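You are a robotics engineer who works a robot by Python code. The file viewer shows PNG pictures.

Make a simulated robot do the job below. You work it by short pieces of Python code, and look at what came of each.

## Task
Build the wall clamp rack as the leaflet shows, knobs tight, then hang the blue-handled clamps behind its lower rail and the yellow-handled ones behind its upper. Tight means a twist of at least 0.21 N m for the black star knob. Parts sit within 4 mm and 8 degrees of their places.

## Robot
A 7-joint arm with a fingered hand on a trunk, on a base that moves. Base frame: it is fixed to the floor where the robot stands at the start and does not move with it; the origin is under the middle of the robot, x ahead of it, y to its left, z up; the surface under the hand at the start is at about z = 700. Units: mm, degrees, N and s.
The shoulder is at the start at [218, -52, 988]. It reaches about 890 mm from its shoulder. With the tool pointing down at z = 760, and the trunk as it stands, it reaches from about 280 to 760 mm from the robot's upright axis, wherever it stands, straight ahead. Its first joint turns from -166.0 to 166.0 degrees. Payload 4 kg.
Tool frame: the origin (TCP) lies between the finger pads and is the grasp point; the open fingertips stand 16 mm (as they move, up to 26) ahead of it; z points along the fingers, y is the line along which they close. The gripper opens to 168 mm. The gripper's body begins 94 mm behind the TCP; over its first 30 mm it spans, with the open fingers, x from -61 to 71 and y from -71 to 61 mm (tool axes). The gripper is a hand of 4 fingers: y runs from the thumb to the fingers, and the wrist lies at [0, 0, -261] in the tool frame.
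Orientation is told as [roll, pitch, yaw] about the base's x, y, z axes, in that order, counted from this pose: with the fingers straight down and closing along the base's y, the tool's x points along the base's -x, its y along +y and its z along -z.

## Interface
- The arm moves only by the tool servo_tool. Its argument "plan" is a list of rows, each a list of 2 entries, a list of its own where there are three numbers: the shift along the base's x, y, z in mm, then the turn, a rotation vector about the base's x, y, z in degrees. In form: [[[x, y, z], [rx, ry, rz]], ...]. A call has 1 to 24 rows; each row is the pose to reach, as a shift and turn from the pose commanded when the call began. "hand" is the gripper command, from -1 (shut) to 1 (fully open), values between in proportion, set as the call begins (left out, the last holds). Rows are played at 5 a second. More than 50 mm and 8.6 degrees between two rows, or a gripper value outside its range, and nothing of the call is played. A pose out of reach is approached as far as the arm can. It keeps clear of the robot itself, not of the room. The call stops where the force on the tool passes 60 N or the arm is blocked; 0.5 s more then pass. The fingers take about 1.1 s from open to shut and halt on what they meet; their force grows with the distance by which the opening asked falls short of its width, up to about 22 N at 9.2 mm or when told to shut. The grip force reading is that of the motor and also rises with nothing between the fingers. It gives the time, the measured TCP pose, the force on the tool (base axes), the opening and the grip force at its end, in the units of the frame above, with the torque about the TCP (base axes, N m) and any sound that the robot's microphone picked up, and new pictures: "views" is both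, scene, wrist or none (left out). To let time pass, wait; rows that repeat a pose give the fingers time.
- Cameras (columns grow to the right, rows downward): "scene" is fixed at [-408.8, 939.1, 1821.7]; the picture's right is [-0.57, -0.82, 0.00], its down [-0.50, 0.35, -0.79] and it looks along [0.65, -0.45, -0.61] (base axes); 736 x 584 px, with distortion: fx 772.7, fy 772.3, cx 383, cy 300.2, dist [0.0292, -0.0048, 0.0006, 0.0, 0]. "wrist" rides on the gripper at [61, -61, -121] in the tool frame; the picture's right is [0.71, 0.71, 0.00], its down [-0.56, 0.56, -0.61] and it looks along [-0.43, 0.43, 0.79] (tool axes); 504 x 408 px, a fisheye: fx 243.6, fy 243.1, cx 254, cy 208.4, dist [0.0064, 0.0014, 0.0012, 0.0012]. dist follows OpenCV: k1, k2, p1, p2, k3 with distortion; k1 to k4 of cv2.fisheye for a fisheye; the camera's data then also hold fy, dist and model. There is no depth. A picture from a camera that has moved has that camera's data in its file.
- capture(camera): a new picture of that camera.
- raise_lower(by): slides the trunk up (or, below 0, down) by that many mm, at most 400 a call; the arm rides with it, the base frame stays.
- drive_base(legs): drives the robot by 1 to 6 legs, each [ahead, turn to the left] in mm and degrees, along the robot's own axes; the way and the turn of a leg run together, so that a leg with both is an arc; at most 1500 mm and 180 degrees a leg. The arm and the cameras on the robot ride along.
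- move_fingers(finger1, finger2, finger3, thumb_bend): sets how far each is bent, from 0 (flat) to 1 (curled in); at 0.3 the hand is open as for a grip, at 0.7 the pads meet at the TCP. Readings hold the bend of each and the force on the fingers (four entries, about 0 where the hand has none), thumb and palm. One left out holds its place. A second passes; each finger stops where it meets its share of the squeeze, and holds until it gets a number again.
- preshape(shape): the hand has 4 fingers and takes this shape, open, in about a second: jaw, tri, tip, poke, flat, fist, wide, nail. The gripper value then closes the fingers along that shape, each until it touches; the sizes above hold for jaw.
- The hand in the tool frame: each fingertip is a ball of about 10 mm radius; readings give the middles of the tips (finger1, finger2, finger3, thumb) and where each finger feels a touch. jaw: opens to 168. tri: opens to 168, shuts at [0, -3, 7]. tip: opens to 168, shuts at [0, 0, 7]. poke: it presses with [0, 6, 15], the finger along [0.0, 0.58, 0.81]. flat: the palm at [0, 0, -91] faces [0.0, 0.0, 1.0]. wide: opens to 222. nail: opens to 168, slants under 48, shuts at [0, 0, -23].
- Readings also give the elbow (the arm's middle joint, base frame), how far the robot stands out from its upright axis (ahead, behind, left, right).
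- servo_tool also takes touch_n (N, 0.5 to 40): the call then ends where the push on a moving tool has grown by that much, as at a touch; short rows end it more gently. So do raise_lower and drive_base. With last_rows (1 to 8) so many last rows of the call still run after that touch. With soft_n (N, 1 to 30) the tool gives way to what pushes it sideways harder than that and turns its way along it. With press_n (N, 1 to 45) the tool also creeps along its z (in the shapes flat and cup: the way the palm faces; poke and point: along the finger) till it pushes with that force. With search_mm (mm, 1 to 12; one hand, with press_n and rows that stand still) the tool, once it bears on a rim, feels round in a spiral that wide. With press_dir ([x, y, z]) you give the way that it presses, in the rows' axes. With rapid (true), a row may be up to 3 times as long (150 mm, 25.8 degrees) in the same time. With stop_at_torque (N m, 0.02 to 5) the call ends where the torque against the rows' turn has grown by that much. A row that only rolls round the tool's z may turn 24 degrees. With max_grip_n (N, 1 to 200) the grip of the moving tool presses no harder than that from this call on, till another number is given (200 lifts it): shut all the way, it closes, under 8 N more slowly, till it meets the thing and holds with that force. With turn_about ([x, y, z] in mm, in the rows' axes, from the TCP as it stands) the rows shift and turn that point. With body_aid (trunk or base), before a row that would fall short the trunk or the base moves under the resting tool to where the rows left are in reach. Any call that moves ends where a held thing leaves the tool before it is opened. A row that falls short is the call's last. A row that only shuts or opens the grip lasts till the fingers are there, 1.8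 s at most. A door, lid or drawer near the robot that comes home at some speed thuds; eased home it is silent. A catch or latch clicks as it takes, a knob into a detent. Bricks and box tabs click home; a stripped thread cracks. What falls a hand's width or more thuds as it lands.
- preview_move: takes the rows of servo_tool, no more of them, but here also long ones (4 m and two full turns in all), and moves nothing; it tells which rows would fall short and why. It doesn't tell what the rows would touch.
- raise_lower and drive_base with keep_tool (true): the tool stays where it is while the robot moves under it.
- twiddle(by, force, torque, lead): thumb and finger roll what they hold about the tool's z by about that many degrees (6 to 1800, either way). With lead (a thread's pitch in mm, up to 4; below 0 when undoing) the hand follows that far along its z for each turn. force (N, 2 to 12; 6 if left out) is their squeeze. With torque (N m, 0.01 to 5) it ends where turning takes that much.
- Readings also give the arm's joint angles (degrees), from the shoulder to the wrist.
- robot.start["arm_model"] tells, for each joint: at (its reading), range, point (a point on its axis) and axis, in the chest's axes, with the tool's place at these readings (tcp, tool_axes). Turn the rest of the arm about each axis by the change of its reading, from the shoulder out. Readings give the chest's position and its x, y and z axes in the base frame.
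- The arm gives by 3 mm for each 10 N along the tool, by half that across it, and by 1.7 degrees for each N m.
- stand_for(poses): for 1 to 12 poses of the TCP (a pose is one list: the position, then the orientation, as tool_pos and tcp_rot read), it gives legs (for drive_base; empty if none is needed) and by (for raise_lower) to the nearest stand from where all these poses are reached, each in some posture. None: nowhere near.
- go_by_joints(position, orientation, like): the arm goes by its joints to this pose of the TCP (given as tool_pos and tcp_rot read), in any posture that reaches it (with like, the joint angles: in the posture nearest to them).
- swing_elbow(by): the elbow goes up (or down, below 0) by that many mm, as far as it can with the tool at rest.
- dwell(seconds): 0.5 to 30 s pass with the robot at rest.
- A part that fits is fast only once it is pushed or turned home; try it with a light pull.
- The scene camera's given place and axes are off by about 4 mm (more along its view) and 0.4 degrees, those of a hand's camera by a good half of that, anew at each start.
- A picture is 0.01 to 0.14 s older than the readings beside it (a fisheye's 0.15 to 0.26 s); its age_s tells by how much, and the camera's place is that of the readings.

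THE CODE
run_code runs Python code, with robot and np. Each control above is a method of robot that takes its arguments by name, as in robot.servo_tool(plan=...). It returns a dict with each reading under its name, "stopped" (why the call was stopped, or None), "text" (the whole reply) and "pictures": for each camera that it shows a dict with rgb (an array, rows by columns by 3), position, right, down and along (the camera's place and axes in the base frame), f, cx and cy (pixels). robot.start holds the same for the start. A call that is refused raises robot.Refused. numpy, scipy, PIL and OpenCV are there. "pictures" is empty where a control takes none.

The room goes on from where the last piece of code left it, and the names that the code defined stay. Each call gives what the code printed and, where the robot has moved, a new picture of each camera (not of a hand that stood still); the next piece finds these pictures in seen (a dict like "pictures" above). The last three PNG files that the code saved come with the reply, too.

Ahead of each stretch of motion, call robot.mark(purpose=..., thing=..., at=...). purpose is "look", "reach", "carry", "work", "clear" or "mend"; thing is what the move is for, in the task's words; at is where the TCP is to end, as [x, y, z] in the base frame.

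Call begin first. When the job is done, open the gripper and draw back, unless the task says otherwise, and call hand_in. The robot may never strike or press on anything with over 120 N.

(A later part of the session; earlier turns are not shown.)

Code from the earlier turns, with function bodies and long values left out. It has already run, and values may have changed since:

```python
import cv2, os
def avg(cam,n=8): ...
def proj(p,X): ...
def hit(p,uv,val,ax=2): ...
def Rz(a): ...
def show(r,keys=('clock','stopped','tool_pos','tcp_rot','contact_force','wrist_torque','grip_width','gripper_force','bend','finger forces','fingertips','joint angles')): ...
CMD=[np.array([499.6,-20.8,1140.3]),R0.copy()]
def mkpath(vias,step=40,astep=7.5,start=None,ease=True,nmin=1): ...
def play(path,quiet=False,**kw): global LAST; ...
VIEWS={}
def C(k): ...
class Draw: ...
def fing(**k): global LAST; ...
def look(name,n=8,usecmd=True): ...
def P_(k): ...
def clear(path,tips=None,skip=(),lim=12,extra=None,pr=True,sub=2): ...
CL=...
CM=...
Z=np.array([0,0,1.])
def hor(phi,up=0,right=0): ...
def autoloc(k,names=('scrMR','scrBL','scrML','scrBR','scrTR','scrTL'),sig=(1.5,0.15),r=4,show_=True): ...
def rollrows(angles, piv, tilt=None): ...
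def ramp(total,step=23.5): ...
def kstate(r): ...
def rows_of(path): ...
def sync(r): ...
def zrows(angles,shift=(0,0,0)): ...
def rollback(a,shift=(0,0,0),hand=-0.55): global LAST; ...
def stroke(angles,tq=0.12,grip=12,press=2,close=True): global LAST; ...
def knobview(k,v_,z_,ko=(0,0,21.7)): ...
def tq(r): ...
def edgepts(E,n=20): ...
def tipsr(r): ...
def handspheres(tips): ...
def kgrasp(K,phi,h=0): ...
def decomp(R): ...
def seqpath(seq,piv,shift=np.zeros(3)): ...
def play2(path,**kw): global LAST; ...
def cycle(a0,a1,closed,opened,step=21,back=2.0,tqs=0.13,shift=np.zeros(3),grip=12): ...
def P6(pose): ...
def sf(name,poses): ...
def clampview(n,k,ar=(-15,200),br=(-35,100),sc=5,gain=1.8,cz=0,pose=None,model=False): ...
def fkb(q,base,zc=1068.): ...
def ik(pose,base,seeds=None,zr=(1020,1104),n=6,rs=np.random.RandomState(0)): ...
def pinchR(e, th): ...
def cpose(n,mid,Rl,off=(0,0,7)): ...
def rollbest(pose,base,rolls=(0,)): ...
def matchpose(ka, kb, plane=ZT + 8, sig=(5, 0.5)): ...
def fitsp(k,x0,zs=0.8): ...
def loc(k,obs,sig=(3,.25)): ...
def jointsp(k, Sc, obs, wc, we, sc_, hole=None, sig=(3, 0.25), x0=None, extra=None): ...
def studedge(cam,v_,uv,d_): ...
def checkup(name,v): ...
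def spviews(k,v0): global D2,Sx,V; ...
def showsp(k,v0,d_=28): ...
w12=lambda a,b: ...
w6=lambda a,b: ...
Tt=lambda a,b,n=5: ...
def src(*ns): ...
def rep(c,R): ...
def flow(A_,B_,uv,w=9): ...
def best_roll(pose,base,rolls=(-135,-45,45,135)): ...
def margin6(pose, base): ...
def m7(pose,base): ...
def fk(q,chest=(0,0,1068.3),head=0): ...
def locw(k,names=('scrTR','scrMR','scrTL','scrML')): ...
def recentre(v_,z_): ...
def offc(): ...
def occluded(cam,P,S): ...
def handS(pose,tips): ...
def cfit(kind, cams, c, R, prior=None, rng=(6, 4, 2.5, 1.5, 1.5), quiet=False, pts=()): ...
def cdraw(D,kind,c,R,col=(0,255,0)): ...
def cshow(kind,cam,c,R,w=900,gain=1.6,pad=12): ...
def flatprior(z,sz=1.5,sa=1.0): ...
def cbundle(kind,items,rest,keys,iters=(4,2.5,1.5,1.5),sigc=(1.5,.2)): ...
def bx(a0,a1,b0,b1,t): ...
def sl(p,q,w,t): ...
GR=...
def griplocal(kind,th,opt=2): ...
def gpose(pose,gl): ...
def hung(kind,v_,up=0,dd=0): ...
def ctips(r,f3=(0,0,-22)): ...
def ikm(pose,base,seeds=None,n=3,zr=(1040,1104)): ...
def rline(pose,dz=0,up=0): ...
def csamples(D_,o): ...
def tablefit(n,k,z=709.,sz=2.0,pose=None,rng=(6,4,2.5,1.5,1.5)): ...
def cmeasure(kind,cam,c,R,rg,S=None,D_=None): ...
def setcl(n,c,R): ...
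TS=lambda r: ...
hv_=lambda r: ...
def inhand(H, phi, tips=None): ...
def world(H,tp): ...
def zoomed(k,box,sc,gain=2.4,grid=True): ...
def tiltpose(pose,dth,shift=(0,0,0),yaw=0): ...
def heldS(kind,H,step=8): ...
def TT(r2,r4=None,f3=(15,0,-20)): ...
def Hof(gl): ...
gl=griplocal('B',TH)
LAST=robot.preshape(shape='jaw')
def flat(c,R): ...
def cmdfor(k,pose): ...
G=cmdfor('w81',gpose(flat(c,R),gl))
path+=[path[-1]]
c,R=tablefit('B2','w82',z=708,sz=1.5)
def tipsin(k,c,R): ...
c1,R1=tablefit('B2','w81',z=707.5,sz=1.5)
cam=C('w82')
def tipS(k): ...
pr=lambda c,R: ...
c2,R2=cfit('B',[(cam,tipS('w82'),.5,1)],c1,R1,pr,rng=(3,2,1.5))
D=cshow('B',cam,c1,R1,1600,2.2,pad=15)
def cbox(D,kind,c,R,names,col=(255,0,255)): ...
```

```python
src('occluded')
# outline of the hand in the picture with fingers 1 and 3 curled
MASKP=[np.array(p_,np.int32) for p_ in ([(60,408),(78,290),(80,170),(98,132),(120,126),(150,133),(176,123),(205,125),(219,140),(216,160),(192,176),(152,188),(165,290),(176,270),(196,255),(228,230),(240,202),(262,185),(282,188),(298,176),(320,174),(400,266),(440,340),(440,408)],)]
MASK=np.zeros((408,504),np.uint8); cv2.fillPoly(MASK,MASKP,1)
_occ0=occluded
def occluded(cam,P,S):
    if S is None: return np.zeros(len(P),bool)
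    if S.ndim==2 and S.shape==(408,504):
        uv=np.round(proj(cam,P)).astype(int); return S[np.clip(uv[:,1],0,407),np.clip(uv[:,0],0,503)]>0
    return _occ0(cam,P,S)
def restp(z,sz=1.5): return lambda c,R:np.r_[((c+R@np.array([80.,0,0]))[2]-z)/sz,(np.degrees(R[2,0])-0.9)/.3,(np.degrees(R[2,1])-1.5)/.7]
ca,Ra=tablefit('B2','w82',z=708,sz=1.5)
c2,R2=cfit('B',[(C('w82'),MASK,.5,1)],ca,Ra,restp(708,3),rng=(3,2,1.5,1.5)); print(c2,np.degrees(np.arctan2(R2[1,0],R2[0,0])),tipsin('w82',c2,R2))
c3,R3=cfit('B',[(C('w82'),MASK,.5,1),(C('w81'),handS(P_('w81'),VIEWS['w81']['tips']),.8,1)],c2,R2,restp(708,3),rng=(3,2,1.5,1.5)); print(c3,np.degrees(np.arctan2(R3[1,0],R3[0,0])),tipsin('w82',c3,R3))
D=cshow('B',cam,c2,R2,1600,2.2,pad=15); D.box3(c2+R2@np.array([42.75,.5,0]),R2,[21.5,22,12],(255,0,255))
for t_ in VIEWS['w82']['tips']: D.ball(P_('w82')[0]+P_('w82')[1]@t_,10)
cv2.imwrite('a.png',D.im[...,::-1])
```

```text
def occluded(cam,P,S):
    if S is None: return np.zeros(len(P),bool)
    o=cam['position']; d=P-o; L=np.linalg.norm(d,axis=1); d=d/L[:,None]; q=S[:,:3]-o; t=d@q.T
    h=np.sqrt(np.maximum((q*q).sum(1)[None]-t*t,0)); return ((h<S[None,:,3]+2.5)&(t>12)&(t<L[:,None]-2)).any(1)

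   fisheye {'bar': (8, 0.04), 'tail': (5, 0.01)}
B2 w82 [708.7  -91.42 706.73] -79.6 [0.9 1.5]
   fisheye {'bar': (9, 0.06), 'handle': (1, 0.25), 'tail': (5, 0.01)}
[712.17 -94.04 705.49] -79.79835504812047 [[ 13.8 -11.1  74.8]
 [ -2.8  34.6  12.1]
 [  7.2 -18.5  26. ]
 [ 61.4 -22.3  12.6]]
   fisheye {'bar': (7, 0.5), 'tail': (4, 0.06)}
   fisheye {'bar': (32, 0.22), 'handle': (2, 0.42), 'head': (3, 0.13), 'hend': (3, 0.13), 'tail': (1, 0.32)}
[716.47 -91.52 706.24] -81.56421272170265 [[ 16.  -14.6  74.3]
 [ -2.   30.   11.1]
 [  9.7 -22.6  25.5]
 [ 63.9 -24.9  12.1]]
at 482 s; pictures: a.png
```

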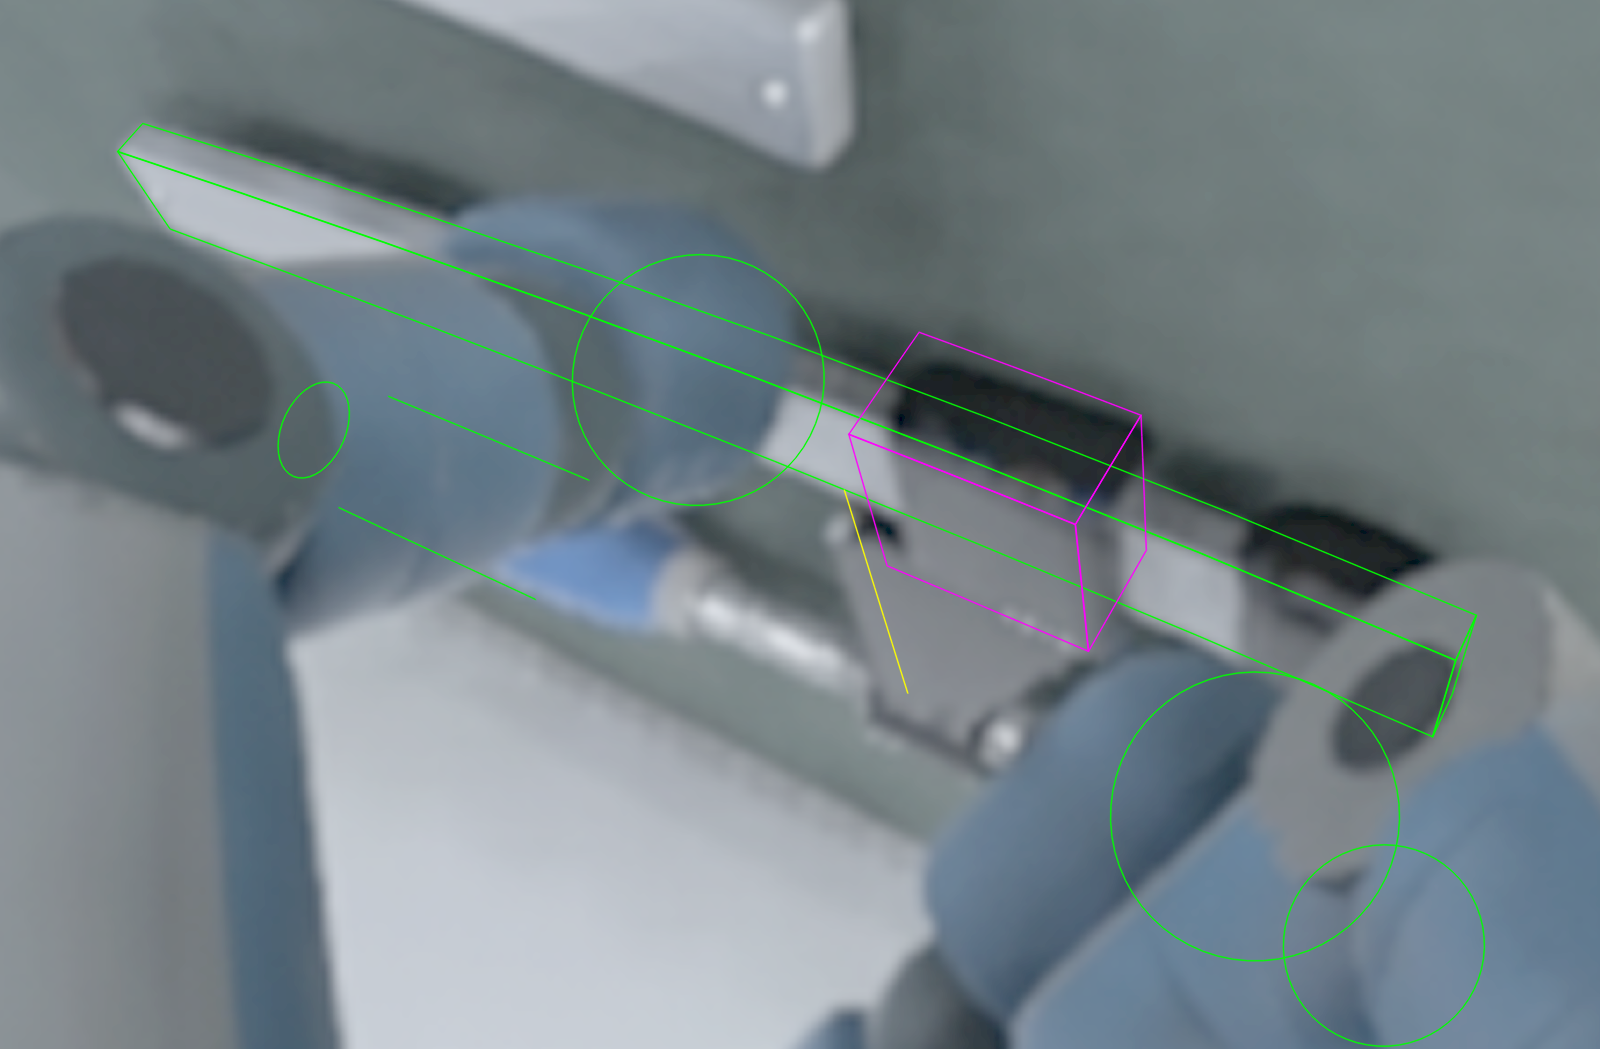

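```python
_cs1=csamples
def csamples(D_,o):
    Lp,T,lb=_cs1(D_,o); out=[]; w,t=D_['w']/2,D_['t']/2
    for a in((23.,25.5,28.,59.,62.) if D_['L']<200 else (31.,35.,39.)):
        for sb in(-1,1):
            sc=1 if o[2]>0 else -1
            out.append((a,sb*w,sc*t))      # both edges of the bright face
    return np.vstack([Lp,out]),np.vstack([T,[[1.,0,0]]*len(out)]),np.r_[lb,['neck']*len(out)]
for cams in ([(C('w82'),MASK,.5,1)],[(C('w81'),handS(P_('w81'),VIEWS['w81']['tips']),.5,1)],[(C('w82'),MASK,.6,1),(C('w81'),handS(P_('w81'),VIEWS['w81']['tips']),.8,1)]):
    c2,R2=cfit('B',cams,ca,Ra,restp(708,2),rng=(4,3,2,1.5,1.5)); print(c2,np.degrees(np.arctan2(R2[1,0],R2[0,0])),tipsin('w82',c2,R2)[[1,3]].tolist())
    if len(cams)==1 and cams[0][1] is MASK: cb,Rb=c2,R2
D=cshow('B',cam,cb,Rb,1600,2.2,pad=15); D.box3(cb+Rb@np.array([42.75,.5,0]),Rb,[21.5,22,12],(255,0,255))
cv2.imwrite('a.png',D.im[...,::-1])
```

```text
fisheye {'bar': (9, 0.05), 'handle': (1, 0.62), 'neck': (8, 0.1), 'tail': (5, 0.0)}
[709.64 -91.61 706.66] -79.81608206500195 [[0.0, 36.7, 10.8], [64.2, -20.2, 11.4]]
   fisheye {'bar': (32, 0.06), 'handle': (2, 0.27), 'head': (3, 0.02), 'hend': (2, 0.11), 'neck': (10, 0.18), 'tail': (5, 0.1)}
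[710.95 -92.15 708.93] -79.95586765769691 [[-0.9, 35.5, 8.3], [63.5, -21.3, 9.3]]
   fisheye {'bar': (8, 0.33), 'neck': (7, 0.46), 'tail': (4, 0.02)}
   fisheye {'bar': (32, 0.09), 'handle': (1, 0.34), 'hend': (3, 0.65), 'neck': (9, 0.57), 'tail': (5, 0.21)}
[718.03 -99.78 703.54] -79.4151497392018 [[-9.3, 30.1, 13.9], [54.5, -27.2, 15.2]]
at 482 s; pictures: a.png
```

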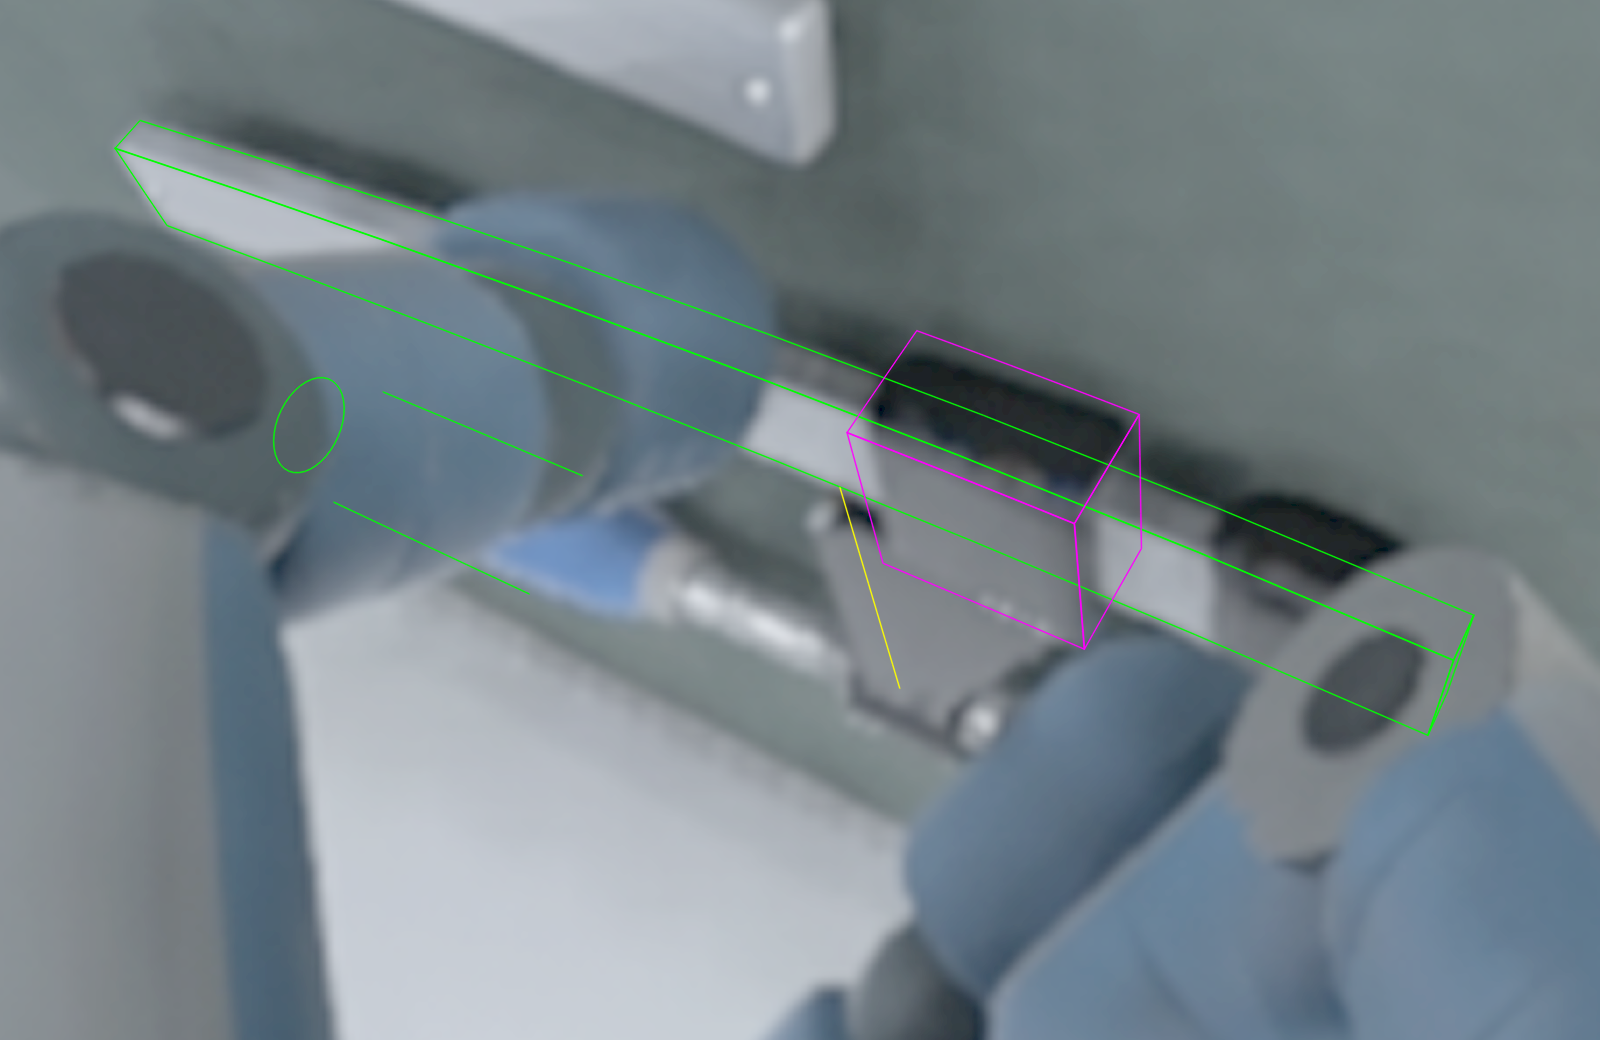

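```python
g=GR['B']; e2=(g['hi']-g['lo'])/np.linalg.norm(g['hi']-g['lo']); n2=np.array([e2[1],-e2[0]]); print(e2,n2)
nW=flat(cb,Rb)[1]@np.r_[n2,0]; eW=flat(cb,Rb)[1]@np.r_[e2,0]
p0=CMD[0]-nW*0.9
path=[(p0-Z*d_,CMD[1].copy()) for d_ in (1.5,3,4,5,6,7,8,9)]
r=play2(path,touch_n=1.5); show(r); print(r.get('touch'))
look('w83')
```

```text
[-0.76  0.65] [0.65 0.76]
484.3 stopped in row 8: the force on the tool changed by as much as was asked; the commanded pose now lies on the row's line, as far along as the tool got F [ 0.43 -0.65  0.5 ] tq -0.043 tcp [ 142.29 -340.47  716.9 ] fk [ 141.32 -339.82  717.71] [ -0.2  48.1 -37.5] [6.5, 13.0, 52.8, 132.1, 10.9, -45.9, -73.8] [0.0, 0.4, 0.1, 0.0, 0.1, 0.0] None
clock=484.3; stopped=stopped in row 8: the force on the tool changed by as much as was asked; the commanded pose now lies on the row's line, as far along as the tool got; tool_pos=[717.2, -118.9, 716.9]; tcp_rot=[-0.2, -41.9, -30.7]; contact_force=[0.5, -0.6, 0.5]; wrist_torque=[0.03, -0.01, -0.03]; grip_width=63.3; gripper_force=0.7; bend=[1.0, 0.54, 0.87, 0.54]; finger forces=[0.0, 0.4, 0.1, 0.0, 0.1, 0.0]; fingertips=[[-22.9, 0.1, -55.7], [-0.4, 43.7, 6.5], [16.3, 0.4, -24.9], [0.2, -42.9, 6.6]]; joint angles=[6.5, 13.0, 52.8, 132.1, 10.9, -45.9, -73.8]
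[None, [6.4, 46.2, 17.4], None, None]
at 484 s; pictures: scene, wrist
```

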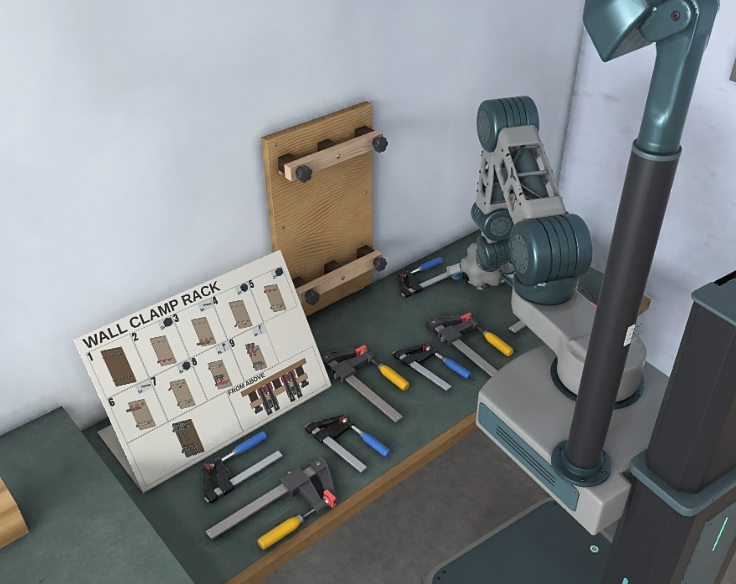

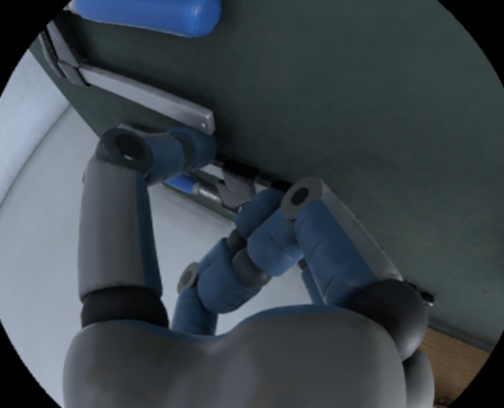

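```python
robot.mark(purpose='reach',thing='blue-handled clamp',at=CMD[0].tolist())
r=play2([(CMD[0]+Z*0.7,CMD[1].copy())])
fing(finger2=0.635,thumb_bend=0.635); print(LAST.get('touch'),LAST['tool_pos'],LAST['gripper_force'])
look('w84'); cv2.imwrite('a.png',zoomed('w84',(110,100,350,240),7,2.2,False).im[...,::-1])
```

```text
485.0 None F [0.2  0.88 0.7 ] tq 0.005 tcp [ 142.08 -341.29  717.3 ] fk [ 141.31 -339.89  718.54] [ -0.2  48.1 -37.5] [6.5, 13.0, 52.6, 132.2, 10.9, -45.8, -73.8] [0.0, 0.0, 0.0, 0.0, 0.0, 0.1] None
clock=486.3; stopped=None; contact_force=[0.6, 1.5, 2.6]; grip_width=51.3; bend=[1.0, 0.58, 0.87, 0.63]; finger forces=[0.0, 3.7, 0.1, 0.0, 0.1, 0.0]; fingertips=[[-22.9, 0.1, -55.7], [0.3, 34.1, 10.1], [16.3, 0.4, -24.9], [-0.1, -20.0, 4.4]]
[None, [4.5, 35.2, 20.1], None, None] [718.0, -117.2, 719.5] 1.8
at 486 s; pictures: scene, wrist, a.png
```

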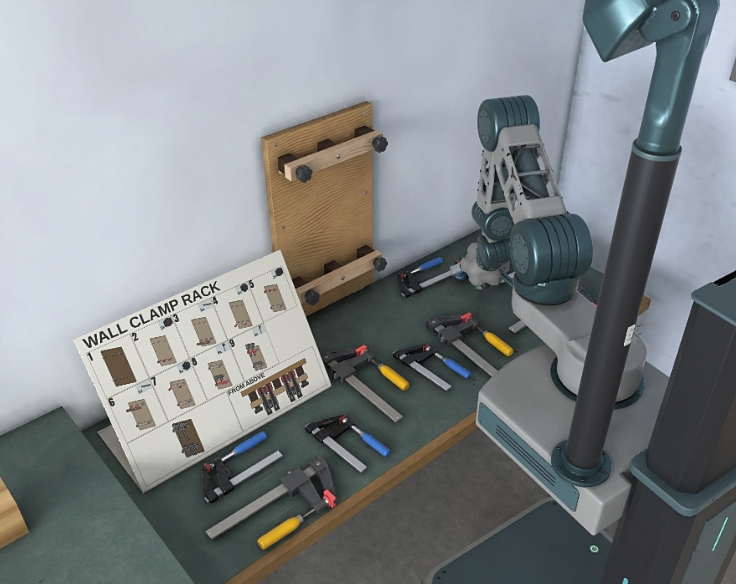

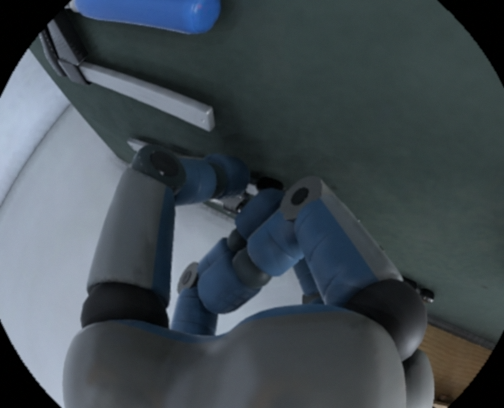

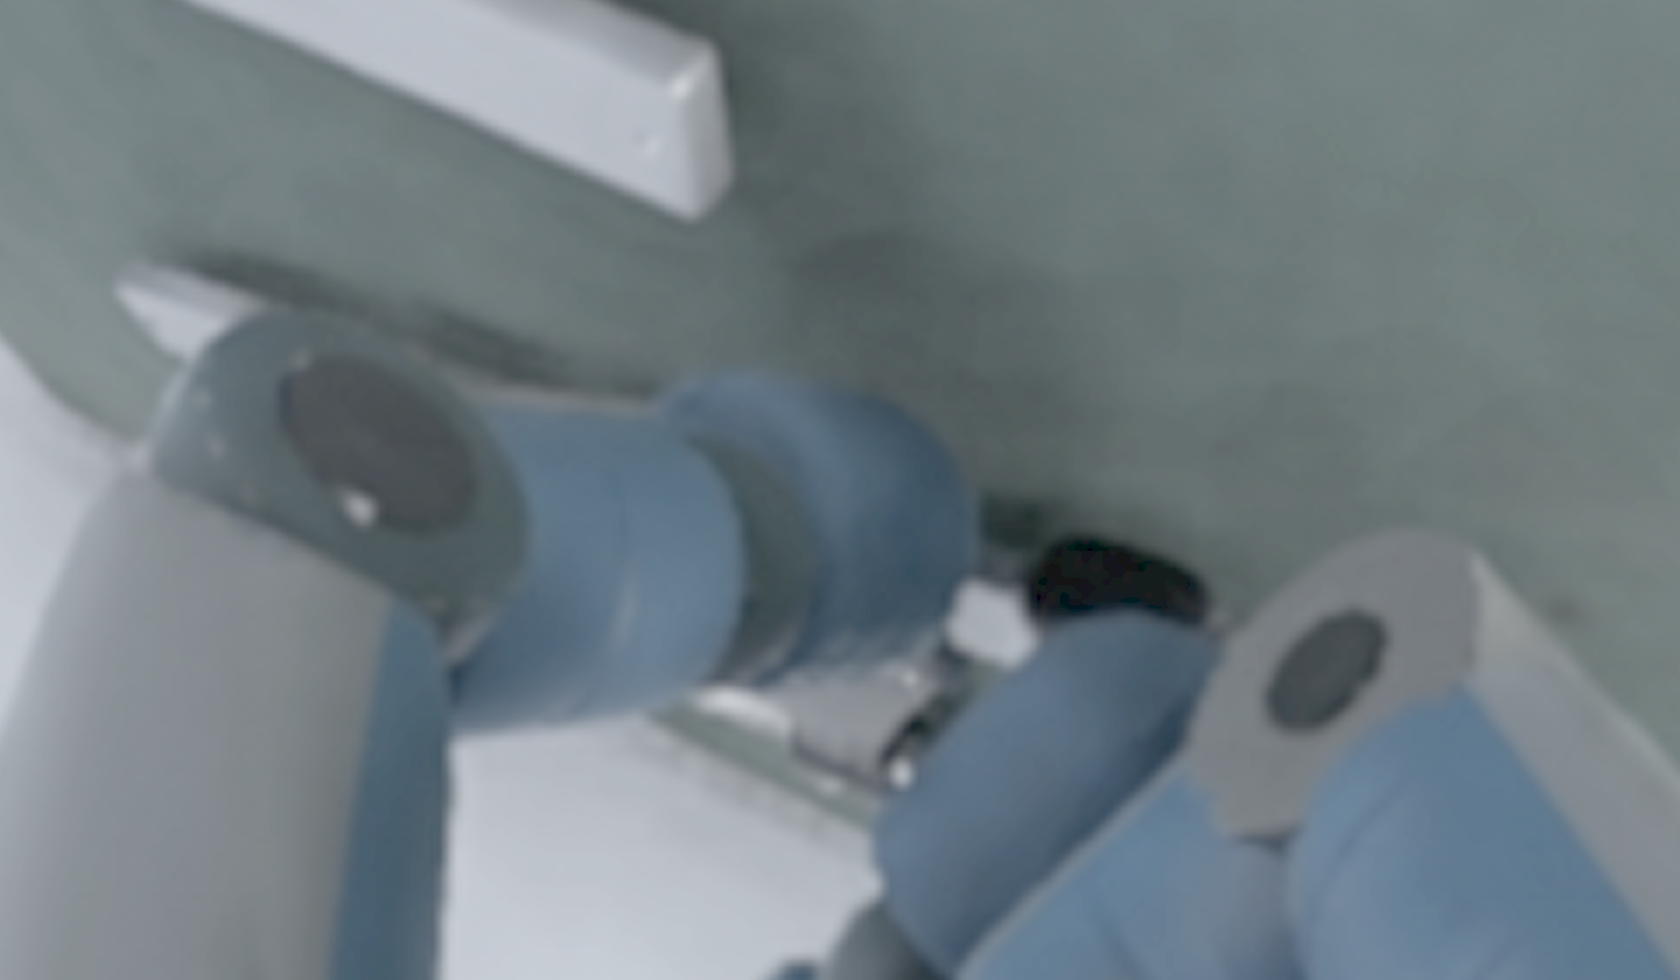

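```python
ps=avg('scene',8); D=Draw(C(ps),(430,225,530,300),12,1.5); cdraw(D,'B',cb,Rb); cv2.imwrite('b.png',D.im[...,::-1])
ims=[]
for k in('w83','w84'):
    D=Draw(C(k),(110,100,350,240),4,2.2); cdraw(D,'B',cb,Rb); D.box3(cb+Rb@np.array([42.75,.5,0]),Rb,[21.5,22,12],(255,0,255)); D.box3(cb+Rb@np.array([12.5,-.5,0]),Rb,[17,21,12],(255,0,255)); ims.append(D.im); print(tipsin(k,cb,Rb).tolist())
cv2.imwrite('a.png',np.vstack(ims)[...,::-1])
```

```text
[[16.0, -9.8, 67.0], [-1.3, 35.9, 4.7], [9.6, -17.4, 18.1], [63.7, -21.2, 4.9]]
[[15.5, -10.0, 68.8], [6.4, 31.2, 3.7], [8.9, -17.2, 20.0], [44.9, -6.9, 8.4]]
at 486 s; pictures: b.png, a.png
```

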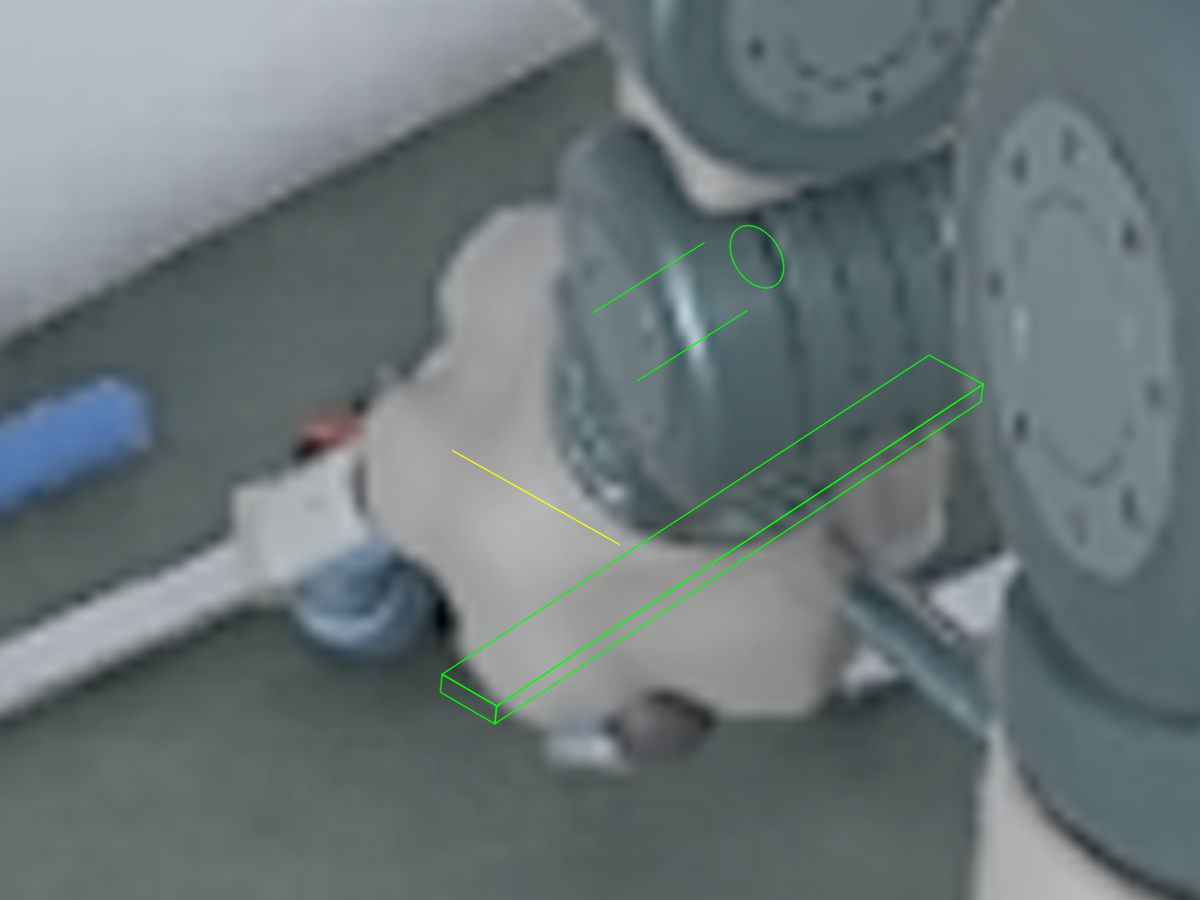

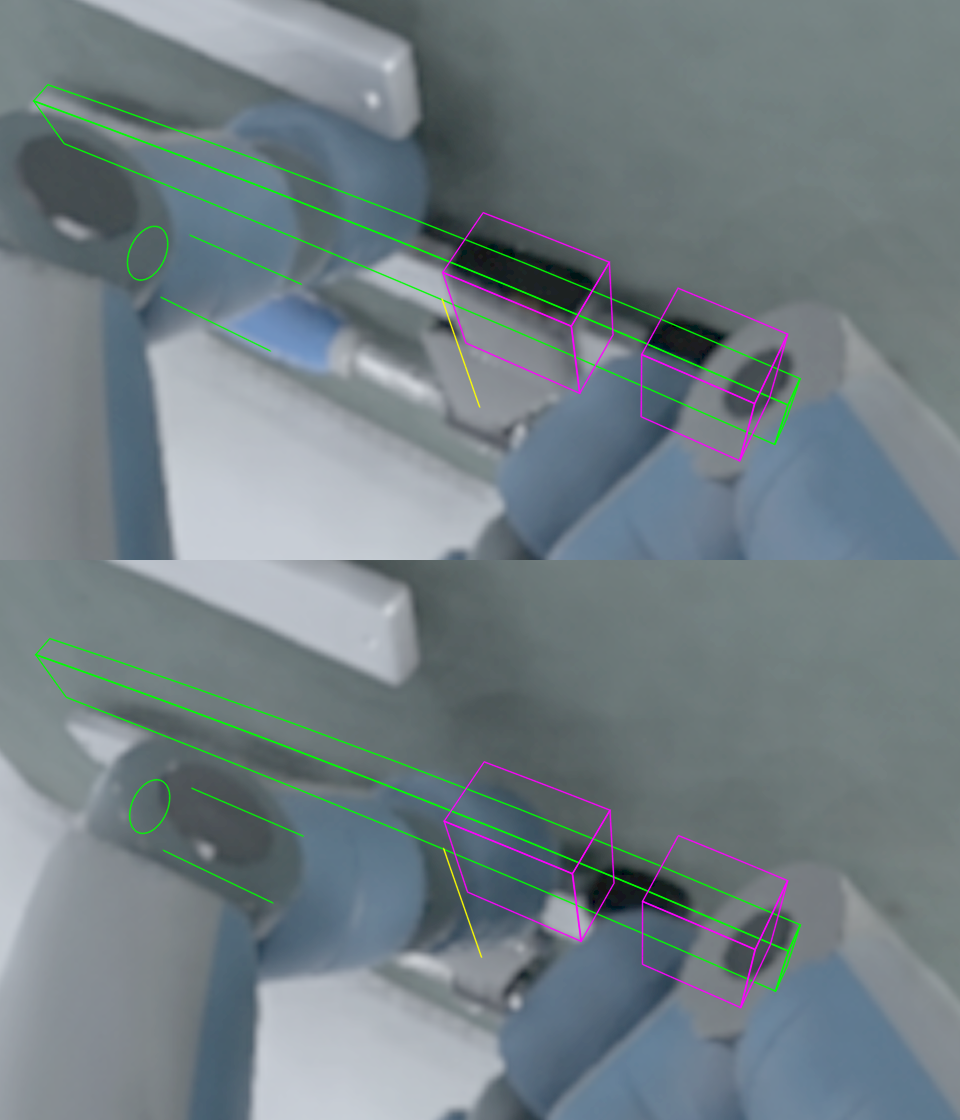

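```python
robot.mark(purpose='mend',thing='blue-handled clamp',at=[733,-128,775])
fing(finger2=0.555,thumb_bend=0.59); sync(LAST)
cg,Rg=flat(cb+Rb@np.array([6,13,0.]),Rb); cg[2]=707
GR['B'].update(lo=np.array([58.8,-15.8]),hi=np.array([4.9,28.9]),h=4.0)
def gl_(kind,th,off=0,h=None):
    g=GR[kind]; e=(g['hi']-g['lo'])/np.linalg.norm(g['hi']-g['lo']); Rl=pinchR(e,th); mid=np.r_[(g['hi']+g['lo'])/2+off*e,g['h'] if h is None else h]
    return mid-Rl@np.array([0,0,7.]),Rl
G=gpose((cg,Rg),gl_('B',3,-10)); hov=(G[0]+Z*58,G[1])
path=mkpath([(CMD[0]+Z*22,CMD[1].copy()),hov],step=22,astep=7); print(len(path))
print(clear(path[2:],lim=10,pr=False),clear([hov],TS(94),lim=25,pr=False))
r=play(path)
LAST=robot.preshape(shape='tip'); show(LAST,('clock','bend','fingertips'))
look('w85')
```

```text
clock=487.7; stopped=None; contact_force=[-1.0, 2.3, 6.7]; grip_width=58.7; bend=[1.0, 0.55, 0.87, 0.59]; finger forces=[0.1, 6.4, 0.0, 0.0, 0.0, 0.0]; fingertips=[[-22.9, 0.1, -55.7], [-0.2, 39.1, 11.0], [16.3, 0.4, -24.9], [-0.9, -33.0, 6.4]]
8
{} {}
clock=489.8; stopped=None; tool_pos=[729.2, -134.2, 774.5]; tcp_rot=[-0.5, -2.7, -29.5]; contact_force=[0.5, 0.7, 0.2]; wrist_torque=[-0.02, 0.02, 0.01]; grip_width=58.7; gripper_force=0.1; bend=[1.0, 0.55, 0.87, 0.59]; finger forces=[0.0, 0.0, 0.1, 0.1, 0.0, 0.0]; fingertips=[[-22.9, 0.1, -55.7], [-0.3, 41.2, 7.0], [16.3, 0.4, -24.9], [-0.9, -33.0, 6.4]]; joint angles=[16.7, 6.2, 43.2, 97.7, 1.0, 36.4, -84.1]
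  err [-1.13 -0.27 -1.49] [-0.29  0.51 -0.04]
clock=490.7; bend=[0.15, 0.32, 0.15, 0.3]; fingertips=[[113.4, 0.0, -4.5], [0.4, 89.8, 8.0], [-112.9, -0.8, -4.1], [0.1, -92.2, 7.8]]
at 491 s; pictures: scene, wrist
```

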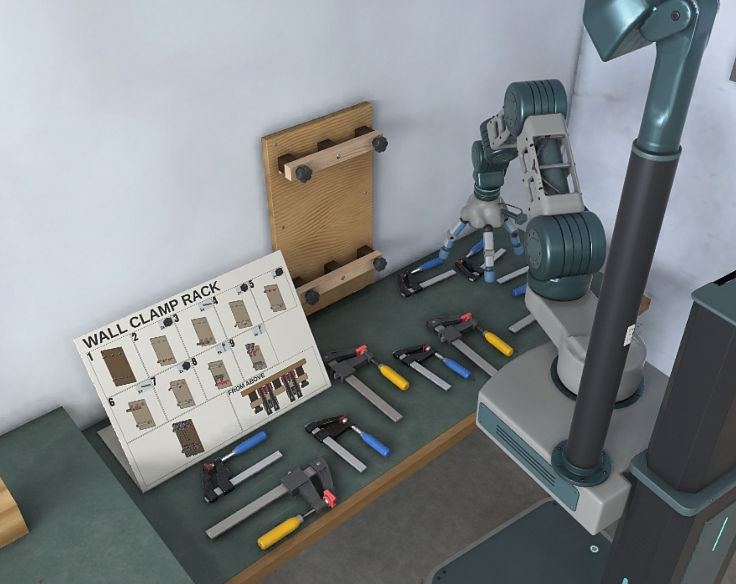

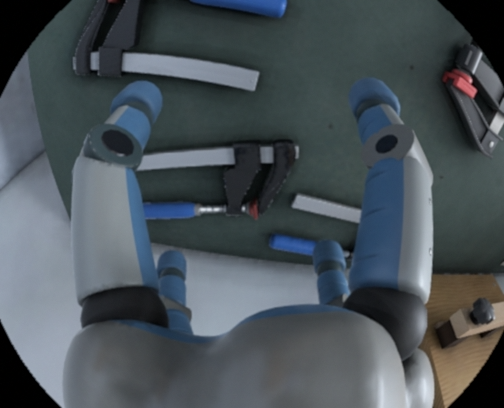

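```python
cam=C('w85')
hd=hit(cam,(298,152),709.); tl=hit(cam,(160,161),709.); CL['B2']=[hd[0],hd[1],np.degrees(np.arctan2(*(tl-hd)[[1,0]]))]; print(CL['B2'])
c,R=tablefit('B2','w85',z=707.3,sz=1.2); setcl('B2',c,R)
cv2.imwrite('a.png',cshow('B',cam,c,R,1200,1.8).im[...,::-1])
# which stored pictures show Y1's head
X=np.array([[620,60,720.],[560,60,720.],[600,0,720]])
for k,v in VIEWS.items():
    try:
        cm=C(k); uv=proj(cm,X)
        if ((X-cm['position'])@cm['along']>0).all() and (np.hypot(uv[:,0]-254,uv[:,1]-208)<250).all() and (uv[:,1]>5).all() and (uv[:,1]<300).all():
            oc=occluded(cm,X,handS(P_(k),v['tips'])).sum(); print(k,(cm['position']-X[0]).round(),round(np.linalg.norm(cm['position']-X[0])),uv[0].round(),oc)
    except Exception as ex: pass
```

```text
[np.float64(720.6927355290302), np.float64(-102.77380308964868), np.float64(-70.38645956893222)]
   fisheye {'bar': (18, 0.22), 'handle': (8, 0.06), 'head': (3, 0.0), 'neck': (10, 0.52)}
B2 w85 [ 722.63 -101.69  705.89] -71.2 [0.84 1.45]
w0 [-181. -143.  541.] 588 [243. 146.] 0
w1 [ -97. -112.  224.] 268 [359.  98.] 0
w2 [ -56. -125.  111.] 176 [407. 181.] 0
w11 [-191. -101.   92.] 235 [380. 236.] 2
w12 [-185. -106.   59.] 222 [369. 276.] 3
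w23 [-200.  117.  238.] 332 [131.  88.] 1
w24 [-352.  114.  167.] 406 [159. 263.] 3
w25 [-344.  115.  107.] 379 [150. 296.] 3
w29 [ 84. -19. 170.] 191 [364.  95.] 0
w63 [-86. 108. 554.] 571 [196.  39.] 0
w64 [  58. -208.  171.] 275 [284. 266.] 3
at 491 s; pictures: a.png
```

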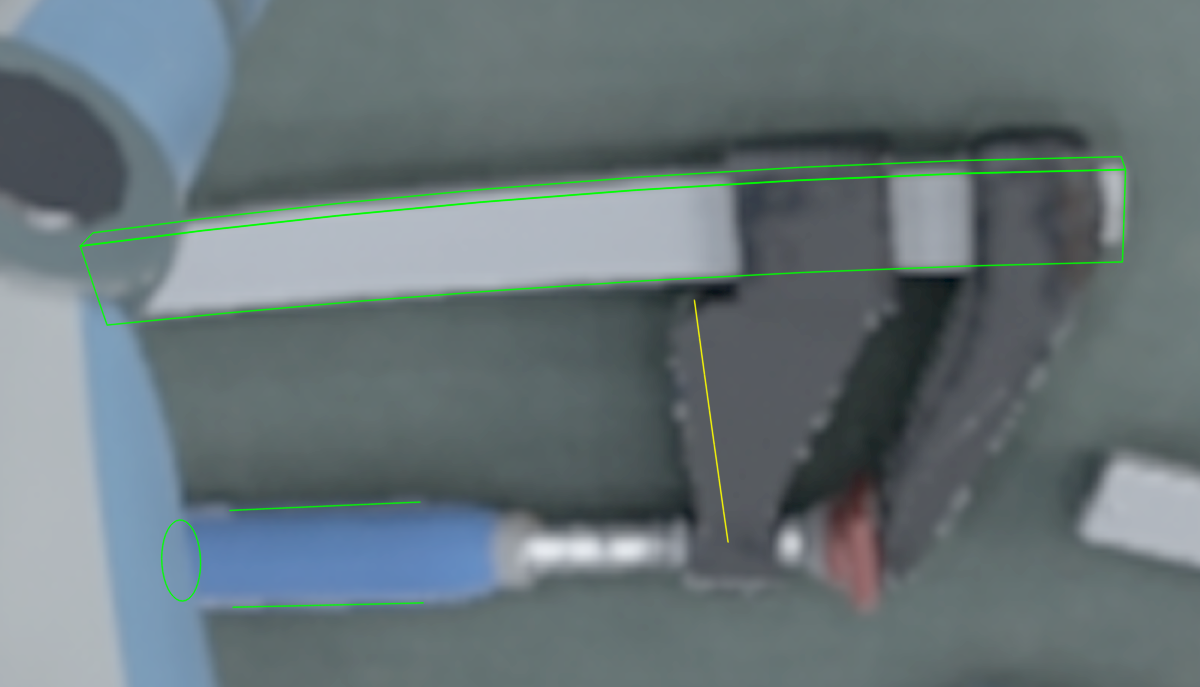

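```python
ims=[clampview('Y1',k,ar=(-20,140),br=(-40,100),sc=6,gain=2.0,cz=cz) for k,cz in(('w2',9),('w29',9),('w1',9),('w85',9))]
cv2.imwrite('a.png',np.vstack([np.hstack(ims[:2]),np.hstack(ims[2:])])[...,::-1])
ims=[]
for k in('w2','w29'):
    cm=C(k); uv=proj(cm,[[600,45,715.]])[0].astype(int); D=Draw(cm,(uv[0]-90,uv[1]-90,uv[0]+90,uv[1]+90),5.5,2.0); ims.append(D.im)
cv2.imwrite('b.png',np.hstack(ims)[...,::-1])
```

```text
at 491 s; pictures: a.png, b.png
```

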